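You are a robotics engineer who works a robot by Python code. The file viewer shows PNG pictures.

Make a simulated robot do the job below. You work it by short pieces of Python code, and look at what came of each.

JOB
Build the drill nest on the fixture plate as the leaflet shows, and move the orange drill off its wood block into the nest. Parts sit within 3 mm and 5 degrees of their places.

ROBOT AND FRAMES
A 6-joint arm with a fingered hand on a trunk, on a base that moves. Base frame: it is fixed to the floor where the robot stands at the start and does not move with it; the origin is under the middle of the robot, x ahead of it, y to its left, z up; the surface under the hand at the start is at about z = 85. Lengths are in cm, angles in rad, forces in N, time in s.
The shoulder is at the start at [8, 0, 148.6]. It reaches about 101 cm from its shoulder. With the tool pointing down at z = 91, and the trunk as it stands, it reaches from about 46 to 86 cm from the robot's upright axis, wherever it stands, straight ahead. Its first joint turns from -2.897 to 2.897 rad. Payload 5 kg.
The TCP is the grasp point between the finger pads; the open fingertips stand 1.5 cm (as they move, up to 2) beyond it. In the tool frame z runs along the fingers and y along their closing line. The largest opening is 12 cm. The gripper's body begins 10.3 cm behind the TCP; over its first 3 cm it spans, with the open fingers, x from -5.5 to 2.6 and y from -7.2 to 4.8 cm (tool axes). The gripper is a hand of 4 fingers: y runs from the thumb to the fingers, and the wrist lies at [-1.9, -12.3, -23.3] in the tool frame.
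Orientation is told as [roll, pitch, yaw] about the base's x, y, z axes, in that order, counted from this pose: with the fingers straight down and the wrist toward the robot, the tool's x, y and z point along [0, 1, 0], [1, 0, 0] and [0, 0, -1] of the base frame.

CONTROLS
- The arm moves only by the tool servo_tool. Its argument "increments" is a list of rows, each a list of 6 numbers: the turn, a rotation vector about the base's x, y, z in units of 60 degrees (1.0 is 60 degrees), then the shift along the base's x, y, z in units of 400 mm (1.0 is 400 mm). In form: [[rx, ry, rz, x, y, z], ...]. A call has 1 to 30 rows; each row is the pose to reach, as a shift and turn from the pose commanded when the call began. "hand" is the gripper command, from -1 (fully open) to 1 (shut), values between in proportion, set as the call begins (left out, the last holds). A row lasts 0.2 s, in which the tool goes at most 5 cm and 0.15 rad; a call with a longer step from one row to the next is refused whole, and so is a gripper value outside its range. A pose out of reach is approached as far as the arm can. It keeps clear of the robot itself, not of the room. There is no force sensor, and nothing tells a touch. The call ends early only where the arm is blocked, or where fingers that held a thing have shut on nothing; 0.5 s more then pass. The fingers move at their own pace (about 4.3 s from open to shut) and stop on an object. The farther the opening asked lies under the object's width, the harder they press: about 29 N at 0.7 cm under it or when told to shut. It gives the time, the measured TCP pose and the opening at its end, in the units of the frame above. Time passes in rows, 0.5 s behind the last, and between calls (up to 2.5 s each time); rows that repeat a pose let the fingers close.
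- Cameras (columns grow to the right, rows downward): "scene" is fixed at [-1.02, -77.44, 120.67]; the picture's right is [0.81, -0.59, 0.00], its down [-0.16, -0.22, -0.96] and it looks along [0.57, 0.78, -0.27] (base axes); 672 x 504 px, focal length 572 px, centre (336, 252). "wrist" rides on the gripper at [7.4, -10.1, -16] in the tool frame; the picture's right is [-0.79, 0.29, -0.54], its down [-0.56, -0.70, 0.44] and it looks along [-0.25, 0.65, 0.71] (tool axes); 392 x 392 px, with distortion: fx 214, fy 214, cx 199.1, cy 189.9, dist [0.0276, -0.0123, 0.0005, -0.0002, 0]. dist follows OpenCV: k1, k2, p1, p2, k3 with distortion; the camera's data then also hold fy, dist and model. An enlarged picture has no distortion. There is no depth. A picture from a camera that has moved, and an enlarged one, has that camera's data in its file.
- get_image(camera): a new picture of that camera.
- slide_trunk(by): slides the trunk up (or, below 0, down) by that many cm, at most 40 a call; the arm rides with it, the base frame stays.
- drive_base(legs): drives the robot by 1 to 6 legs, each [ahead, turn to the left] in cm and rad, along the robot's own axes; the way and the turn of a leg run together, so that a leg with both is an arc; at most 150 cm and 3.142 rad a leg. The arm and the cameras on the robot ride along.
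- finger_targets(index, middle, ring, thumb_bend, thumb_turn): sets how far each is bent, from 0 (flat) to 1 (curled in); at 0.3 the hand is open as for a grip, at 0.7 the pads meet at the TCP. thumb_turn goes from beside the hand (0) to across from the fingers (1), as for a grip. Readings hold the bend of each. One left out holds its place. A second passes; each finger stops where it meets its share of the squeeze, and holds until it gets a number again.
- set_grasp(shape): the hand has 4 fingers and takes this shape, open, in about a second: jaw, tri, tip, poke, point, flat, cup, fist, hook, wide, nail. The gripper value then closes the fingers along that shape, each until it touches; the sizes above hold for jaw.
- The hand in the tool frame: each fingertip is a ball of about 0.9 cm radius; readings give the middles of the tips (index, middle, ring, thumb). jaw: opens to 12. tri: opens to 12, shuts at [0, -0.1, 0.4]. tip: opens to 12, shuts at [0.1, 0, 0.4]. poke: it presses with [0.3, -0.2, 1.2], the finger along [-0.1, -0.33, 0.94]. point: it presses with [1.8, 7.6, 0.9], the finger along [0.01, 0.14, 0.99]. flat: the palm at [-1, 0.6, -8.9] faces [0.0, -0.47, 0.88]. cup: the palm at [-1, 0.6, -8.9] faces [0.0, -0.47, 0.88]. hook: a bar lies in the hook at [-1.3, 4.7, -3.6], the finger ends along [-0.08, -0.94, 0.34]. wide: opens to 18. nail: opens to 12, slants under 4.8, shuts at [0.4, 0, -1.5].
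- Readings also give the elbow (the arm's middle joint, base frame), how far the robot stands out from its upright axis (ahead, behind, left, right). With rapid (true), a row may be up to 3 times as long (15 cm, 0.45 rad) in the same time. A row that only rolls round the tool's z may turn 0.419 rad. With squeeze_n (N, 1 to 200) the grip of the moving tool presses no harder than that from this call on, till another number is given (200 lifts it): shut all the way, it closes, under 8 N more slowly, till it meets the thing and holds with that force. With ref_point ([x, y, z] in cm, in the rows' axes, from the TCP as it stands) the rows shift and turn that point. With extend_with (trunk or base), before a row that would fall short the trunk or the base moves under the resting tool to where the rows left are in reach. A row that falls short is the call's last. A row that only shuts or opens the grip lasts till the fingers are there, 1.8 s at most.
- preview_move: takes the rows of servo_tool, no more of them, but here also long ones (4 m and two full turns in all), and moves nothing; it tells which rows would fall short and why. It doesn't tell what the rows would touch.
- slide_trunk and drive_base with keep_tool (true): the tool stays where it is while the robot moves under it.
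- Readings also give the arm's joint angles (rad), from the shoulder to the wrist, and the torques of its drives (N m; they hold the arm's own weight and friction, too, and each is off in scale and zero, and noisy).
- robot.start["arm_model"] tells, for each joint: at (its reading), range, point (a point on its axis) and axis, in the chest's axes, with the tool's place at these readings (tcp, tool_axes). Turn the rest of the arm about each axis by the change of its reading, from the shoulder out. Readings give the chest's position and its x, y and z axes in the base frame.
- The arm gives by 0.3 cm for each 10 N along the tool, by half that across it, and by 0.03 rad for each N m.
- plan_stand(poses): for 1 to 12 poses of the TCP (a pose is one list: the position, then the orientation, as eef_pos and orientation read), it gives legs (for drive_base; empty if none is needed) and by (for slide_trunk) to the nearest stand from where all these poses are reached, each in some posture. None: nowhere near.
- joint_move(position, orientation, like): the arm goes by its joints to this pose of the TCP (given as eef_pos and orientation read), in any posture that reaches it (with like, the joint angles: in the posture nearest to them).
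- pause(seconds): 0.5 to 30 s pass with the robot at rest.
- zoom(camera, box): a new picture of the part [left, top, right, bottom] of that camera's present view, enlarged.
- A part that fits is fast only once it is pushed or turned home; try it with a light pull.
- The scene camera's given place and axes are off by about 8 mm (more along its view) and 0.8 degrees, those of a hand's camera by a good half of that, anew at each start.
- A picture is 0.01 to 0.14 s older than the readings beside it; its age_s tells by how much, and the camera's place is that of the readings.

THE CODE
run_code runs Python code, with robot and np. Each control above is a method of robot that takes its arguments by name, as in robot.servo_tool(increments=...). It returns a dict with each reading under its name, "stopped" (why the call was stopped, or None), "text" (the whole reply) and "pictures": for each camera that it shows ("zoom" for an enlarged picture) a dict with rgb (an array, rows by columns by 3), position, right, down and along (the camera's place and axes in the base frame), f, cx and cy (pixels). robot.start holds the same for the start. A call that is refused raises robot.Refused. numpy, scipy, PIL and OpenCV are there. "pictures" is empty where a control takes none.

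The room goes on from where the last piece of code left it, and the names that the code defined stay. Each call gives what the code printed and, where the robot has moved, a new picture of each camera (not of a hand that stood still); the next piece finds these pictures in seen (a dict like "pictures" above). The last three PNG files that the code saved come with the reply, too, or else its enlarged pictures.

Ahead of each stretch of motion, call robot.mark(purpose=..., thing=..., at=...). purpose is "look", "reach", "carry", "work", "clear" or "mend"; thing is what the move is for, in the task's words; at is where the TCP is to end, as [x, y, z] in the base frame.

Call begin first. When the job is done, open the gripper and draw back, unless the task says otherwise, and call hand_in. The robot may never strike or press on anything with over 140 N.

Request:
begin()

```text
The code runs in /workdir/runs/start0.
clock: 0.0
eef_pos: [68.51, 20.22, 109.87]
orientation: [-0.001, 0.0, 0.0]
finger_gap: 11.95
shape: jaw
bend: [0.3, 0.3, 0.3, 0.3, 0.97]
fingertips: [[0.8, 6.8, 0.38], [-1.4, 6.88, 0.53], [-3.63, 6.89, 0.0], [-0.02, -6.91, 0.19]]
joint angles: [-0.36, 0.497, 0.0, 1.759, -0.215, -1.641, 0.278]
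joint torques: [0.42, 21.5, 0.69, 7.55, -0.22, 1.26, 0.1]
elbow: [29.47, 7.88, 114.84]
trunk travel left (down, up): [-76.5, 7.5]
robot x, y, heading: [-0.12, 0.19, 0.0]
stands out: [77.8, 29.6, 33.8, 33.8]
chest position: [-0.1, -0.01, 148.56]
chest axes: [[1.0, 0.0, -0.0001], [0.0, 1.0, -0.0001], [0.0001, 0.0001, 1.0]]
at 0 s; pictures: scene, wrist
```

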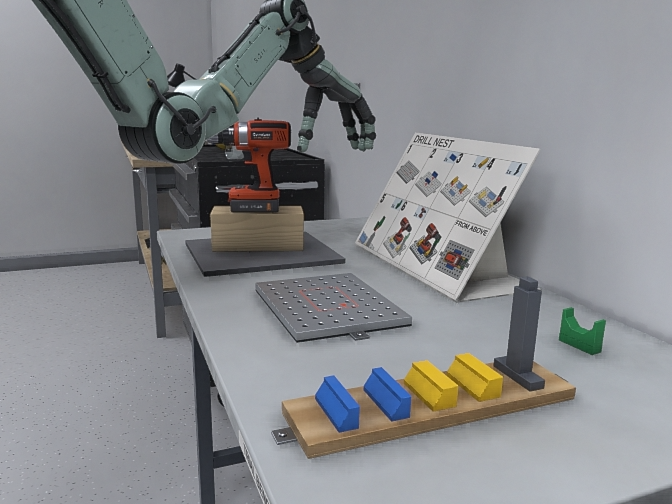

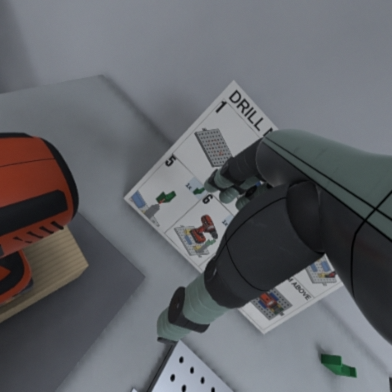

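```python
from PIL import Image
import cv2
def sv(r,name,key='zoom'):
    p=r['pictures'][key]; Image.fromarray(p['rgb']).save(name); return p
r=robot.zoom(camera='scene',box=[350,120,550,310]); p=sv(r,'l0.png'); print(r['text'], p['rgb'].shape, {k:v for k,v in p.items() if k!='rgb'})
r=robot.zoom(camera='scene',box=[380,135,480,210]); p=sv(r,'l1.png')
r=robot.zoom(camera='scene',box=[435,150,535,225]); p=sv(r,'l2.png')
print(robot.start.keys()); print(robot.start['arm_model'])
```

```text
2.65 times; it has an f, cx and cy of its own (504, 672, 3) {'position': array([ -1.02, -77.44, 120.67]), 'right': array([ 0.8096, -0.587 ,  0.    ]), 'down': array([-0.156 , -0.2151, -0.964 ]), 'along': array([ 0.5659,  0.7805, -0.2657]), 'f': 1516.1, 'cx': 33.6, 'cy': 350.1, 'age_s': 0.032}
dict_keys(['stopped', 'text', 'clock', 'eef_pos', 'orientation', 'finger_gap', 'shape', 'bend', 'fingertips', 'joint angles', 'joint torques', 'elbow', 'trunk travel left (down, up)', 'robot x, y, heading', 'stands out', 'chest position', 'chest axes', 'pictures', 'arm_model'])
{'at': [-0.36006, 0.4969, 0.0, 1.75877, -0.21398, -1.63991, 0.27698], 'range': [[-2.86234, 2.86234], [-1.15192, 2.16421], [0.0, 0.0], [0.03491, 2.56563], [-2.86234, 2.86234], [-2.00713, 2.00713], [-3.00197, 3.00197]], 'point': [[7.99, -0.01, 10.51], [7.99, -0.01, 0.01], [13.44, 2.04, -10.73], [29.34, 8.03, -33.93], [39.51, 11.86, -30.05], [56.26, 18.16, -15.43], [60.47, 18.17, -21.02]], 'axis': [[0.0001, 0.0001, -1.0], [0.3523, -0.9359, 0.0], [0.0, 0.0, 0.0], [0.3523, -0.9359, 0.0], [0.7248, 0.2728, 0.6327], [0.2186, -0.9619, 0.1644], [0.6018, 0.0003, -0.7987]], 'slides': [False, False, False, False, False, False, False], 'tcp': [68.55, 20.12, -38.73], 'tool_axes': [[-0.0002, 1.0, 0.0002], [1.0, 0.0002, 0.0], [0.0, 0.0002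, -1.0]]}
at 0 s; pictures: l0.png, l1.png, l2.png
```

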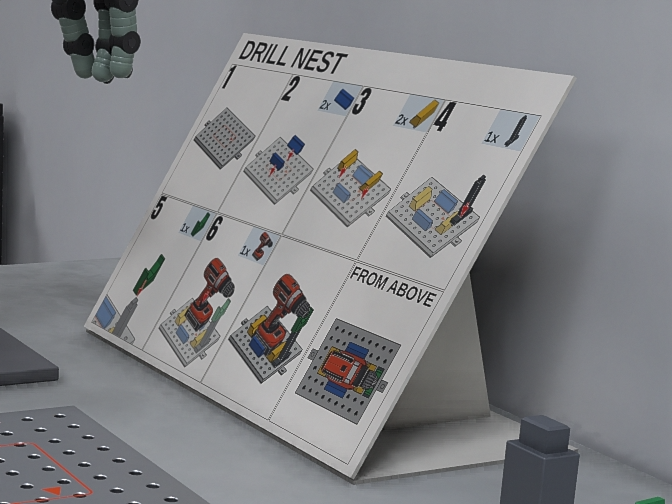

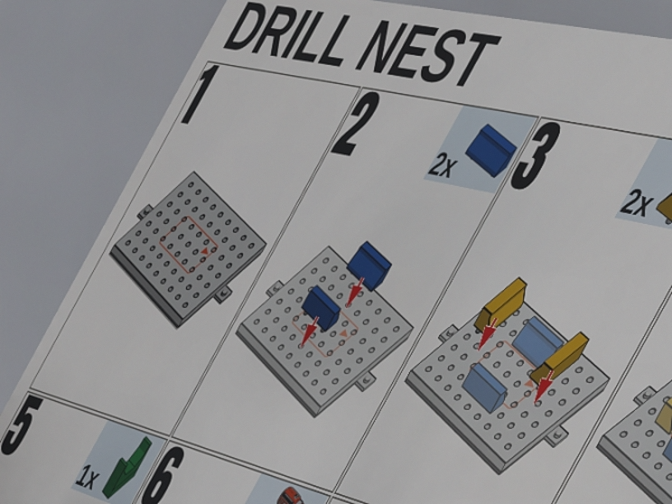

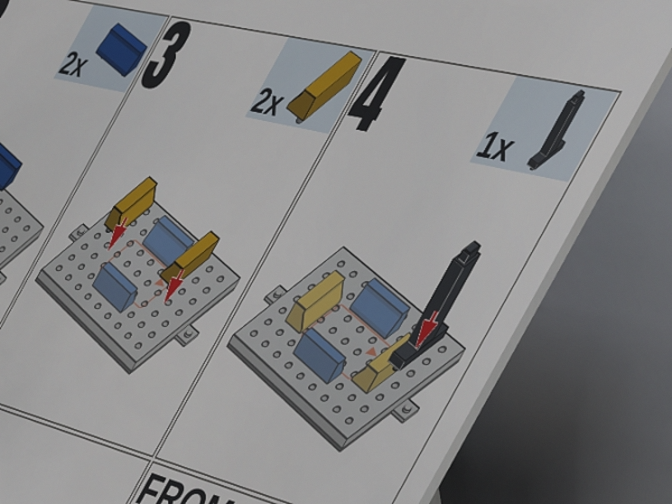

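```python
S=robot.start['pictures']['scene']
print({k:v for k,v in S.items() if k!='rgb'})
def mosaic(cam,box,base,sc=6,n=1):
    # returns dict like picture
    W,H=(112,84) if cam=='scene' else (65,65)
    l,t,r_,b=box
    ow,oh=int((r_-l)*sc),int((b-t)*sc)
    acc=np.zeros((oh,ow,3)); cnt=np.zeros((oh,ow,1))
    f=base['f']*sc; cx=(base['cx']-l)*sc; cy=(base['cy']-t)*sc
    nx=max(1,int(np.ceil((r_-l-4)/(W-4)))); ny=max(1,int(np.ceil((b-t-4)/(H-4))))
    xs=np.linspace(l,r_-W,nx) if nx>1 else [(l+r_-W)/2]
    ys=np.linspace(t,b-H,ny) if ny>1 else [(t+b-H)/2]
    for x in xs:
        for y in ys:
          for _ in range(n):
            x=int(round(x));y=int(round(y))
            p=robot.zoom(camera=cam,box=[x,y,x+W,y+H])['pictures']['zoom']
            s=f/p['f']
            M=np.array([[s,0,cx-s*p['cx']+0.5*(s-1)],[0,s,cy-s*p['cy']+0.5*(s-1)]])
            im=cv2.warpAffine(p['rgb'].astype(np.float32),M,(ow,oh),flags=cv2.INTER_LINEAR)
            m=cv2.warpAffine(np.ones(p['rgb'].shape[:2],np.float32),M,(ow,oh),flags=cv2.INTER_LINEAR)
            acc+=im;cnt+=m[...,None]
    out=dict(p); out.update(rgb=(acc/np.maximum(cnt,1e-3)).clip(0,255).astype(np.uint8),f=f,cx=cx,cy=cy)
    return out
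p=robot.zoom(camera='scene',box=[280,210,392,294])['pictures']['zoom'];print({k:v for k,v in p.items() if k!='rgb'})
M0=mosaic('scene',[160,100,640,480],S)
Image.fromarray(M0['rgb']).save('M0.png')
print(M0['rgb'].shape)
```

```text
{'position': array([ -1.02, -77.44, 120.67]), 'right': array([ 0.8096, -0.587 ,  0.    ]), 'down': array([-0.156 , -0.2151, -0.964 ]), 'along': array([ 0.5659,  0.7805, -0.2657]), 'f': 571.6, 'cx': 336.0, 'cy': 252.0, 'age_s': 0.032}
{'position': array([ -1.02, -77.44, 120.67]), 'right': array([ 0.8096, -0.587 ,  0.    ]), 'down': array([-0.156 , -0.2151, -0.964 ]), 'along': array([ 0.5659,  0.7805, -0.2657]), 'f': 3429.4, 'cx': 336.0, 'cy': 252.0, 'age_s': 0.032}
(2280, 2880, 3)
at 0 s; pictures: none, as the robot has not moved
```

```python
def z2m(u,v,pz,pm=None):
    pm=pm or M0
    s=pm['f']/pz['f']; return ((u-pz['cx'])*s+pm['cx'],(v-pz['cy'])*s+pm['cy'])
pz={'f':1516.1,'cx':33.6,'cy':350.1}
src=np.float32([z2m(*q,pz) for q in [(243,34),(573,76),(352,478),(83,328)]])
dst=np.float32([(0,0),(2400,0),(2400,1600),(0,1600)])
Hm=cv2.getPerspectiveTransform(src,dst)
L=cv2.warpPerspective(M0['rgb'],Hm,(2400,1600),flags=cv2.INTER_CUBIC)
L=(L.astype(float)*1.45).clip(0,255).astype(np.uint8)
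Image.fromarray(L).save('L.png')
Image.fromarray(L[150:900,:1220]).save('La.png')
Image.fromarray(L[150:900,1180:]).save('Lb.png')
Image.fromarray(L[850:,:1220]).save('Lc.png')
Image.fromarray(L[850:,1180:]).save('Ld.png')
```

```text
at 0 s; pictures: Lb.png, Lc.png, Ld.png
```

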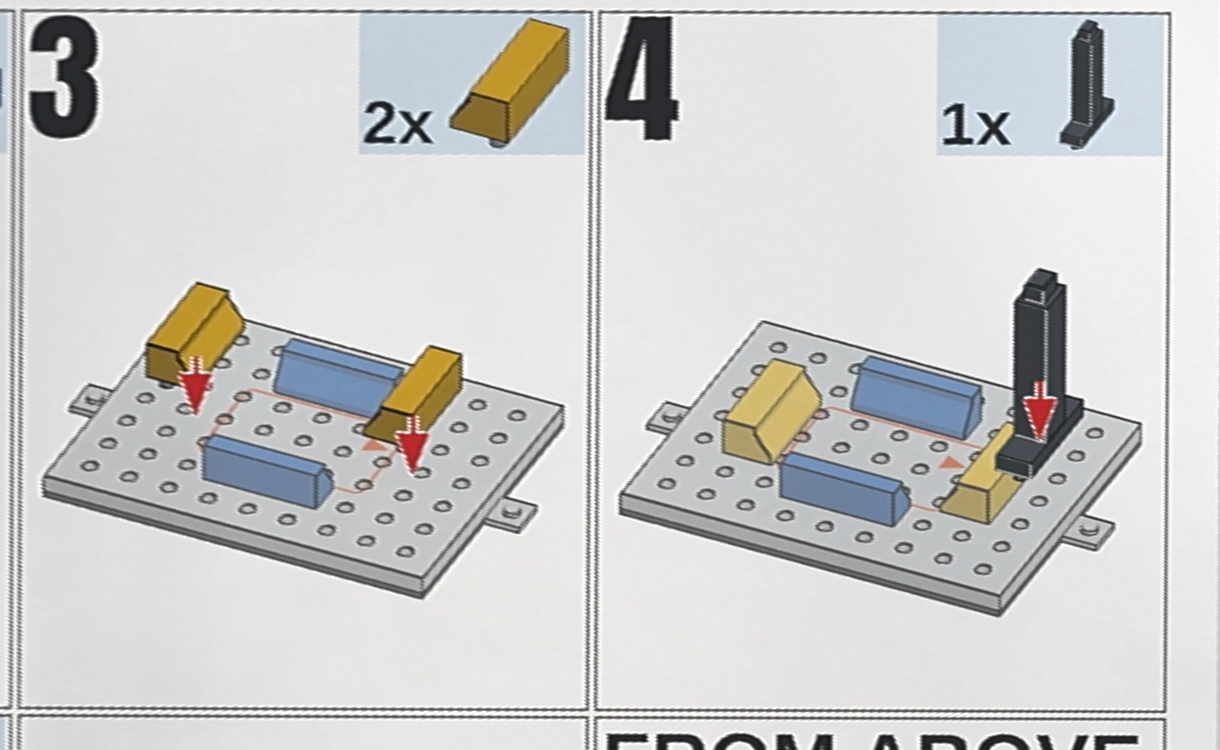

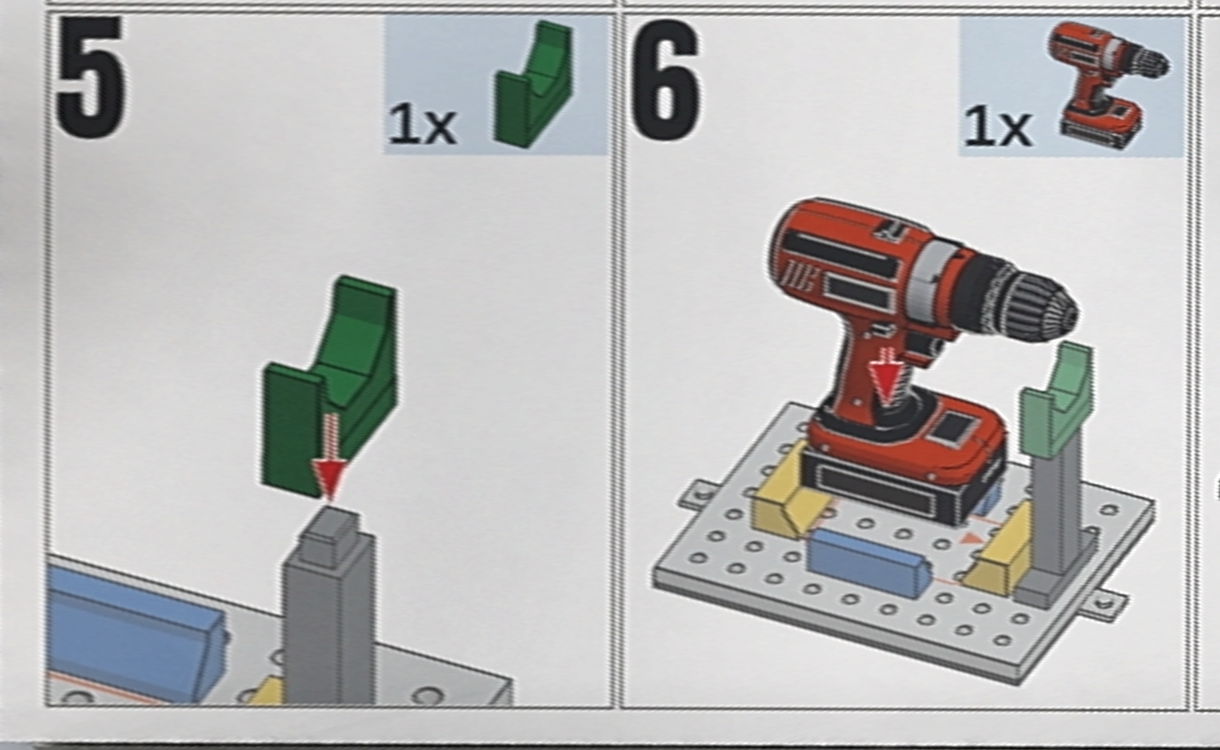

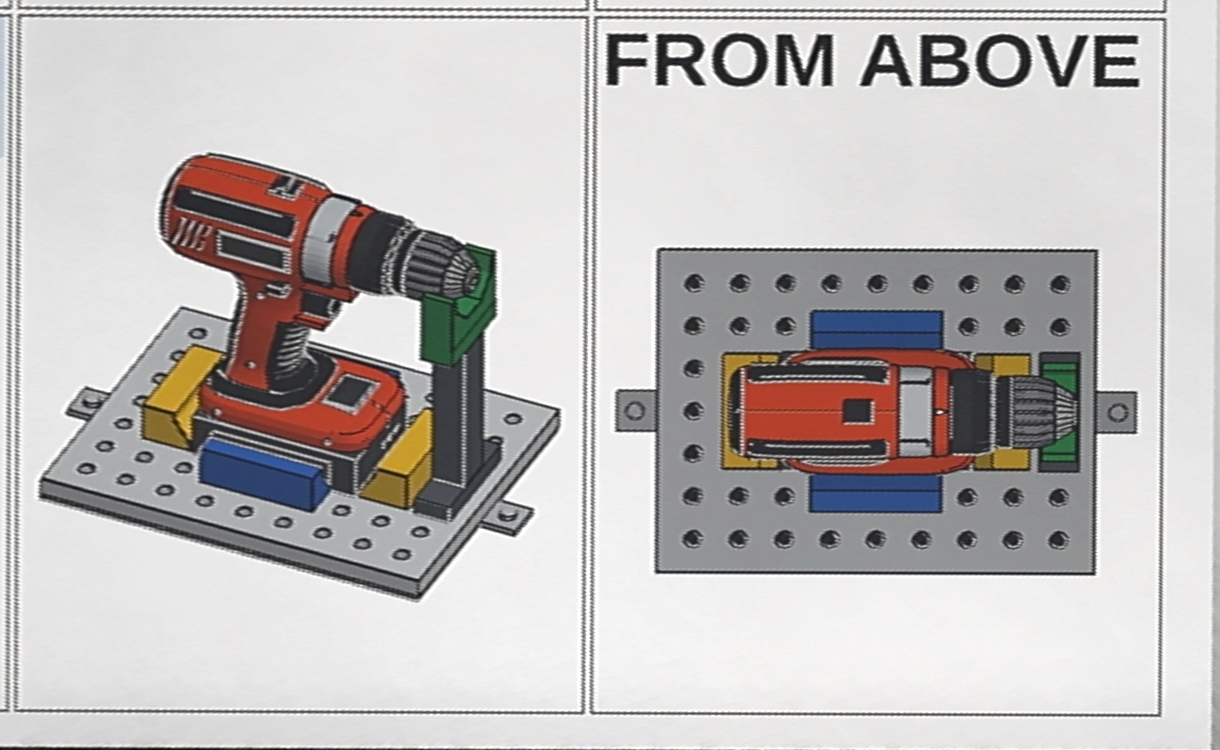

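View /workdir/runs/start0/La.png

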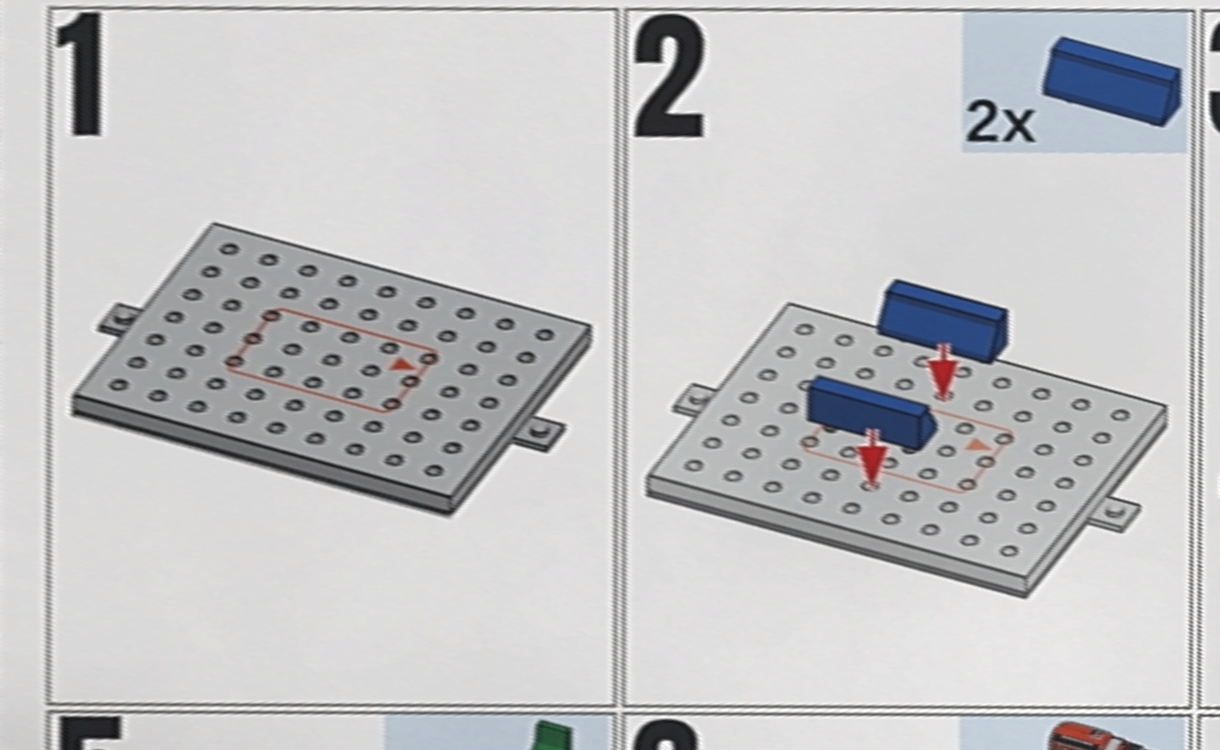

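View /workdir/runs/start0/M0.png

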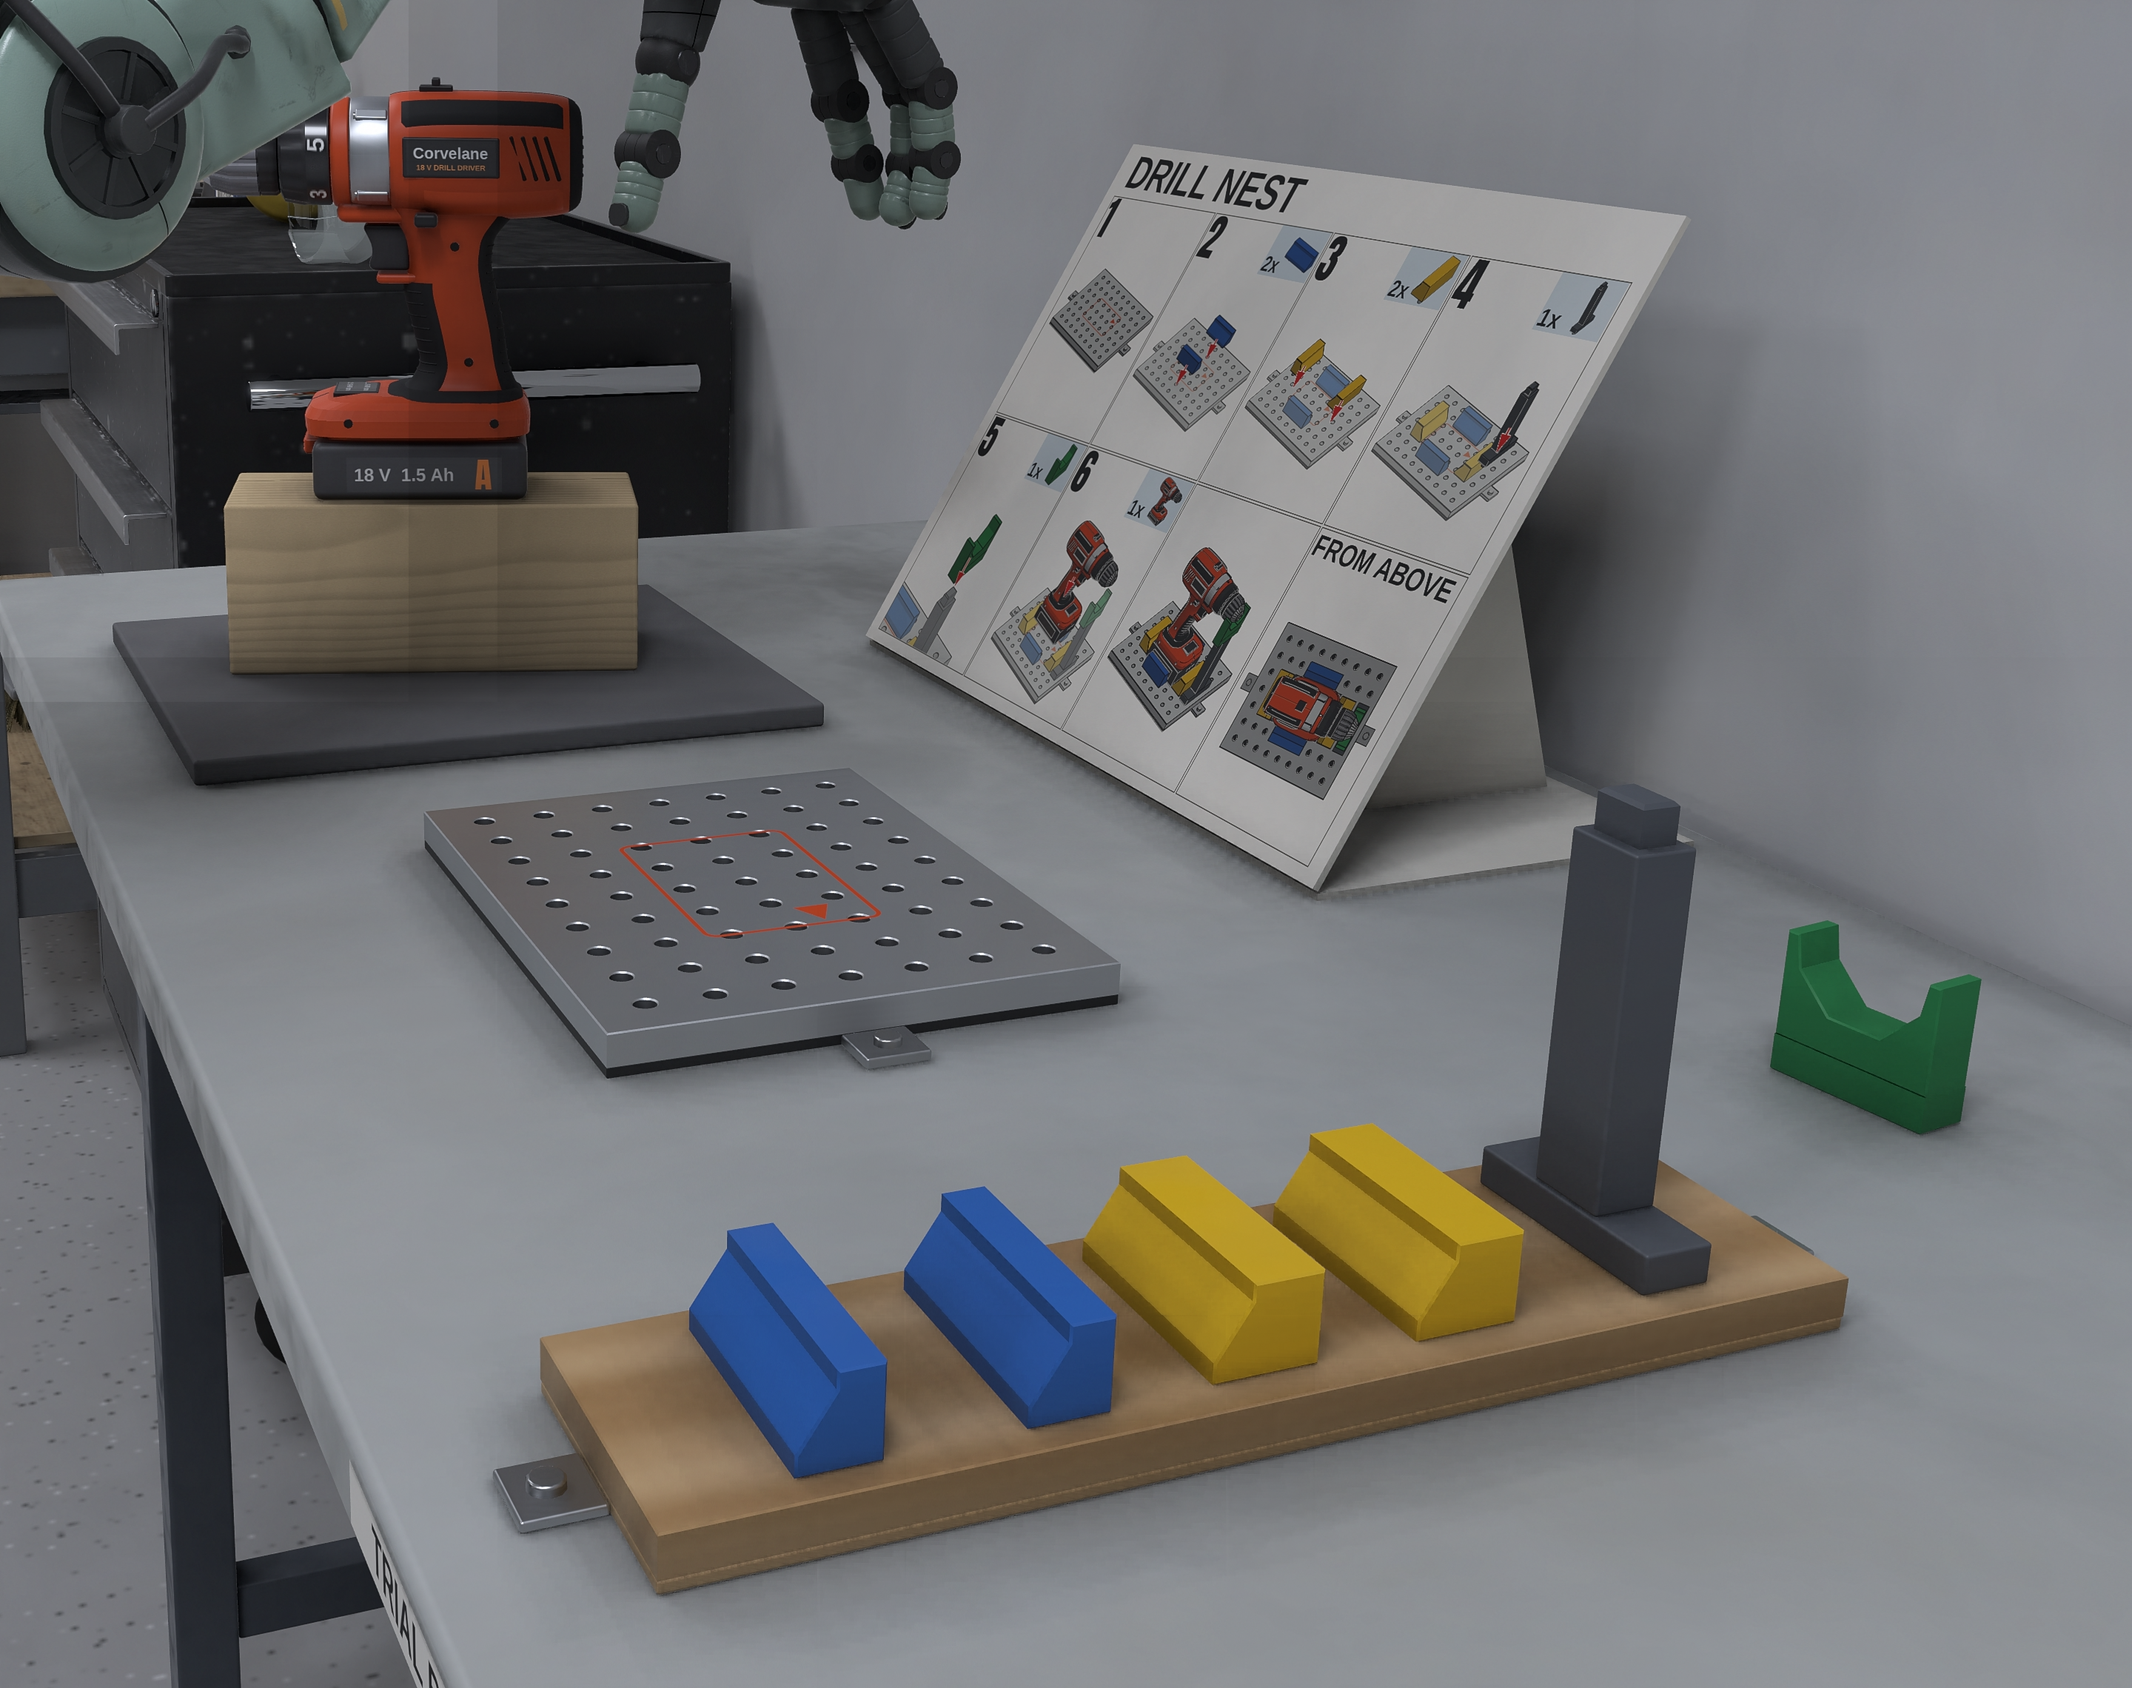

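```python
def crop(p,box,name,s=1,gain=1.0,grid=100):
    l,t,r,b=box
    im=p['rgb'][t:b,l:r]
    im=cv2.resize(im,None,fx=s,fy=s,interpolation=cv2.INTER_CUBIC)
    im=(im.astype(float)*gain).clip(0,255).astype(np.uint8)
    if grid:
        for x in range((l//grid+1)*grid,r,grid):
            cv2.line(im,(int((x-l)*s),0),(int((x-l)*s),8),(255,255,0),1); cv2.putText(im,str(x),(int((x-l)*s)+2,18),0,0.4,(255,255,0),1)
        for y in range((t//grid+1)*grid,b,grid):
            cv2.line(im,(0,int((y-t)*s)),(8,int((y-t)*s)),(255,255,0),1); cv2.putText(im,str(y),(10,int((y-t)*s)+4),0,0.4,(255,255,0),1)
    Image.fromarray(im).save(name)
def camR(p):
    R=np.array([p['right'],p['down'],p['along']],float); U,_,Vt=np.linalg.svd(R); return U@Vt
def ray(p,u,v):
    d=camR(p).T@np.array([(u-p['cx'])/p['f'],(v-p['cy'])/p['f'],1]); return d/np.linalg.norm(d)
def onz(p,u,v,z):
    d=ray(p,u,v); return p['position']+d*(z-p['position'][2])/d[2]
def proj(p,X):
    Y=(np.asarray(X,float)-p['position'])@camR(p).T
    return np.stack([p['cx']+p['f']*Y[...,0]/Y[...,2],p['cy']+p['f']*Y[...,1]/Y[...,2]],-1)
k=2880/2158
for n,(u,v,z) in dict(a=(615,1090,85),b=(1132,1015,85),c=(430,860,85),h1=(652,1015,86.5),h2=(1056,961,86.5),h3=(490,831,86.5),h4=(835,795,86.5),r1=(666,1612,85),r2=(1864,1343,85),r3=(548,1408,85),g1=(1793,1081,85),g2=(1944,1147,85),g3=(1985,1133,85),w1=(234,681,86),w2=(645,677,86),lf1=(880,650,85),lf2=(1335,908,85),e1=(0,640,85),e2=(480,1700,85)).items():
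    print(n,onz(M0,u*k,v*k,z).round(2))
crop(M0,[880,1550,1560,2040],'a.png',2)
crop(M0,[1420,1470,2100,1900],'b.png',2)
crop(M0,[1960,1020,2720,1780],'c.png',2,1.4)
```

```text
a [ 40.4  -10.35  85.  ]
b [ 58.69 -15.73  85.  ]
c [46.4 13.7 85. ]
h1 [42.94 -8.72 86.5 ]
h2 [ 57.41 -13.07  86.5 ]
h3 [48.15 11.63 86.5 ]
h4 [62.62  7.12 86.5 ]
r1 [ 26.28 -34.96  85.  ]
r2 [ 59.02 -44.06  85.  ]
r3 [ 28.53 -25.99  85.  ]
g1 [ 72.69 -32.87  85.  ]
g2 [ 72.07 -38.63  85.  ]
g3 [ 74.09 -38.83  85.  ]
w1 [50.1  41.43 86.  ]
w2 [67.47 29.79 86.  ]
lf1 [82.93 30.05 85.  ]
lf2 [ 72.72 -12.47  85.  ]
e1 [44.63 60.54 85.  ]
e2 [ 21.37 -35.19  85.  ]
at 0 s; pictures: a.png, b.png, c.png
```

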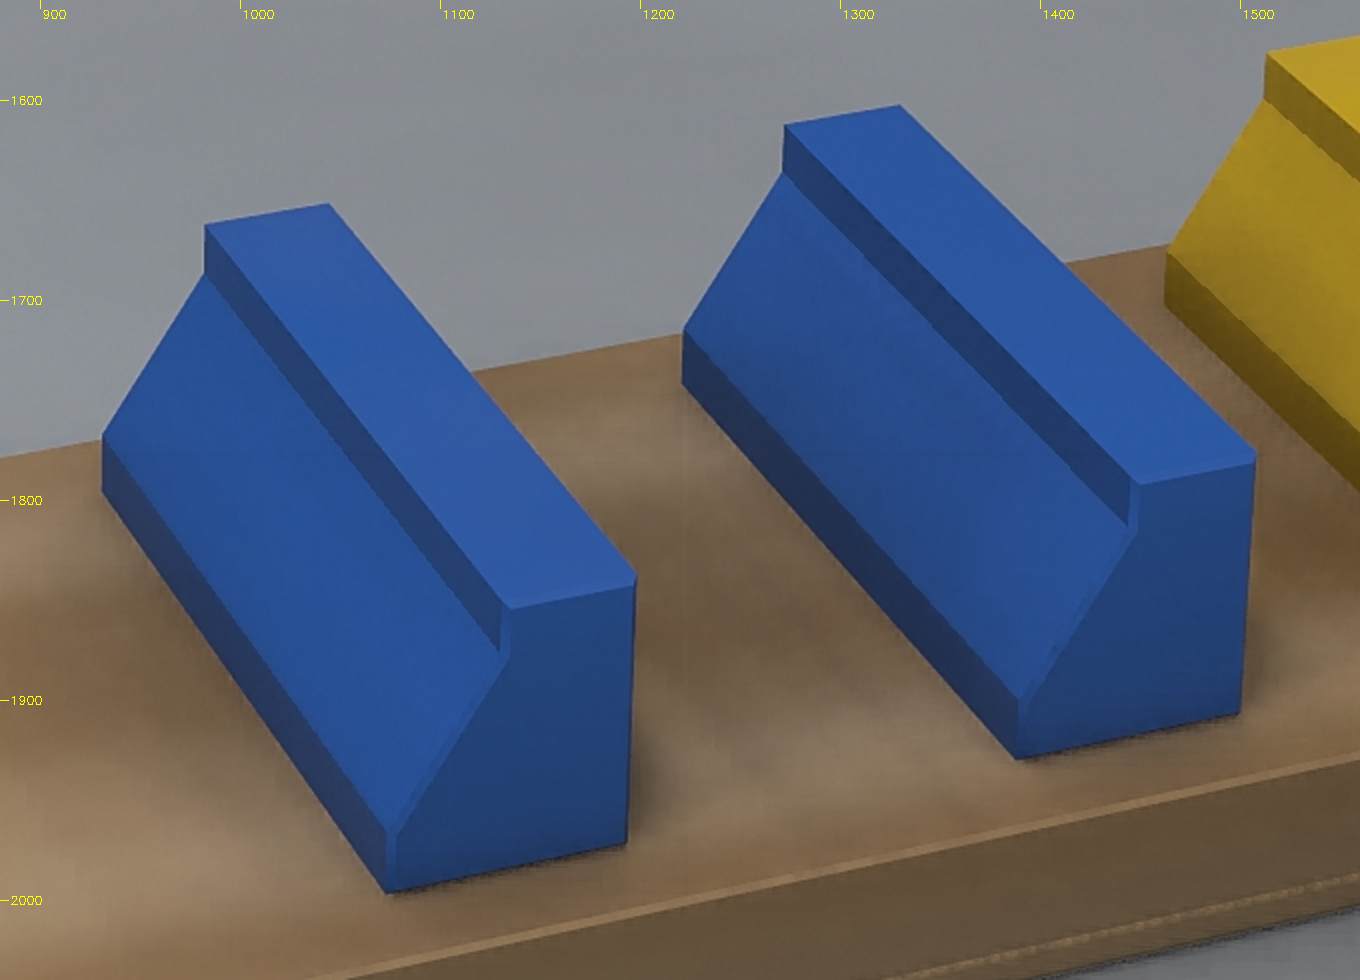

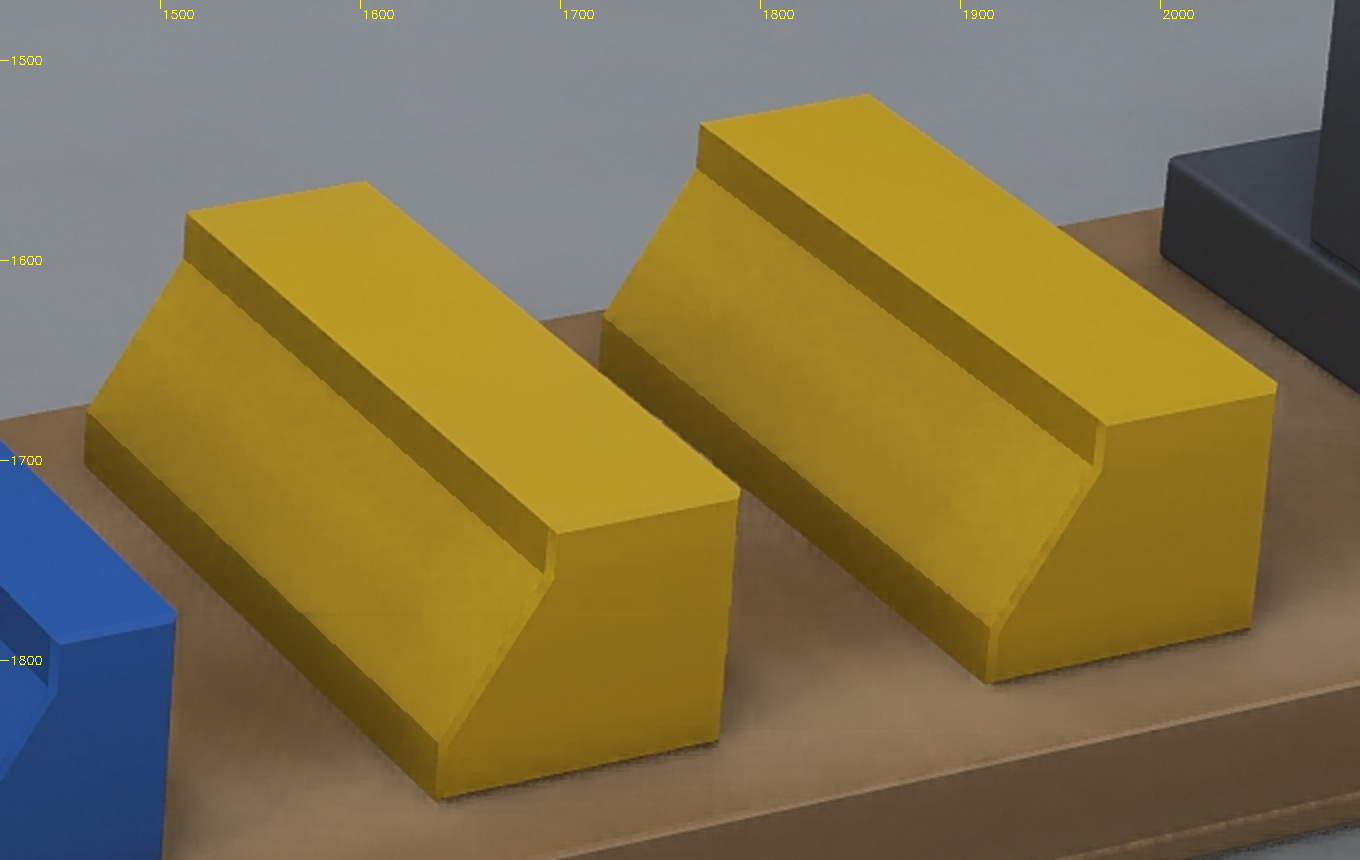

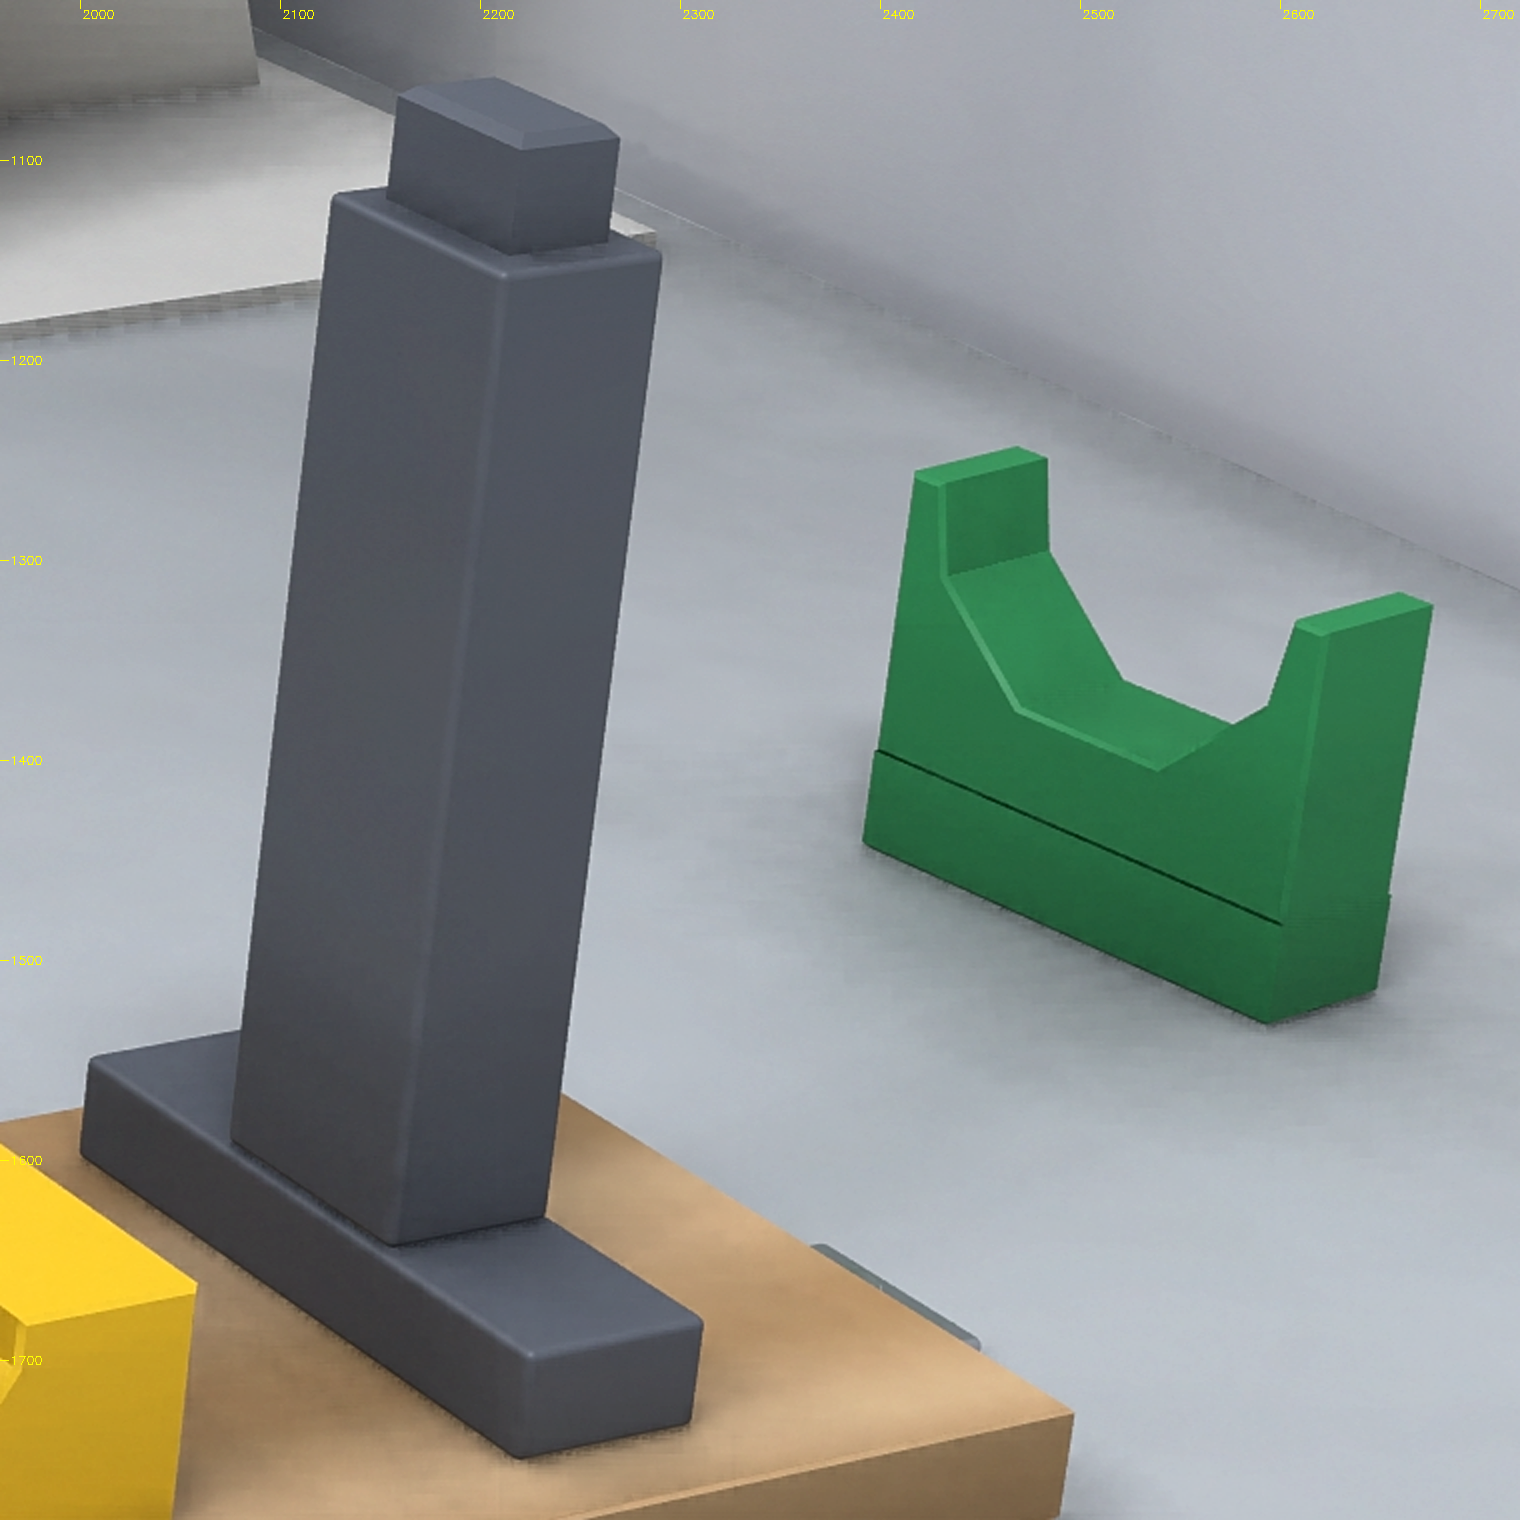

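```python
crop(M0,[550,1010,1540,1470],'a.png',2)
crop(M0,[250,0,1350,950],'b.png',1.5,1.3)
r=robot.zoom(camera='wrist',box=[0,0,392,392]); W0=sv(r,'c.png'); print({k:v for k,v in W0.items() if k!='rgb'},W0['rgb'].shape)
print({k:v for k,v in robot.start['pictures']['wrist'].items() if k!='rgb'})
```

```text
{'position': array([ 58.42,  27.51, 125.84]), 'right': array([ 0.2884, -0.7893,  0.542 ]), 'down': array([-0.7006, -0.5598, -0.4425]), 'along': array([ 0.6526, -0.2521, -0.7144]), 'f': 216.6, 'cx': 199.0, 'cy': 190.0, 'age_s': 0.024} (392, 392, 3)
{'position': array([ 58.42,  27.51, 125.84]), 'right': array([ 0.2884, -0.7893,  0.542 ]), 'down': array([-0.7006, -0.5598, -0.4425]), 'along': array([ 0.6526, -0.2521, -0.7144]), 'f': 214.0, 'cx': 199.1, 'cy': 189.9, 'fy': 214.0, 'dist': array([ 0.0276, -0.0123,  0.0005, -0.0002,  0.    ]), 'model': 'radial', 'age_s': 0.024}
at 0 s; pictures: a.png, b.png, c.png
```

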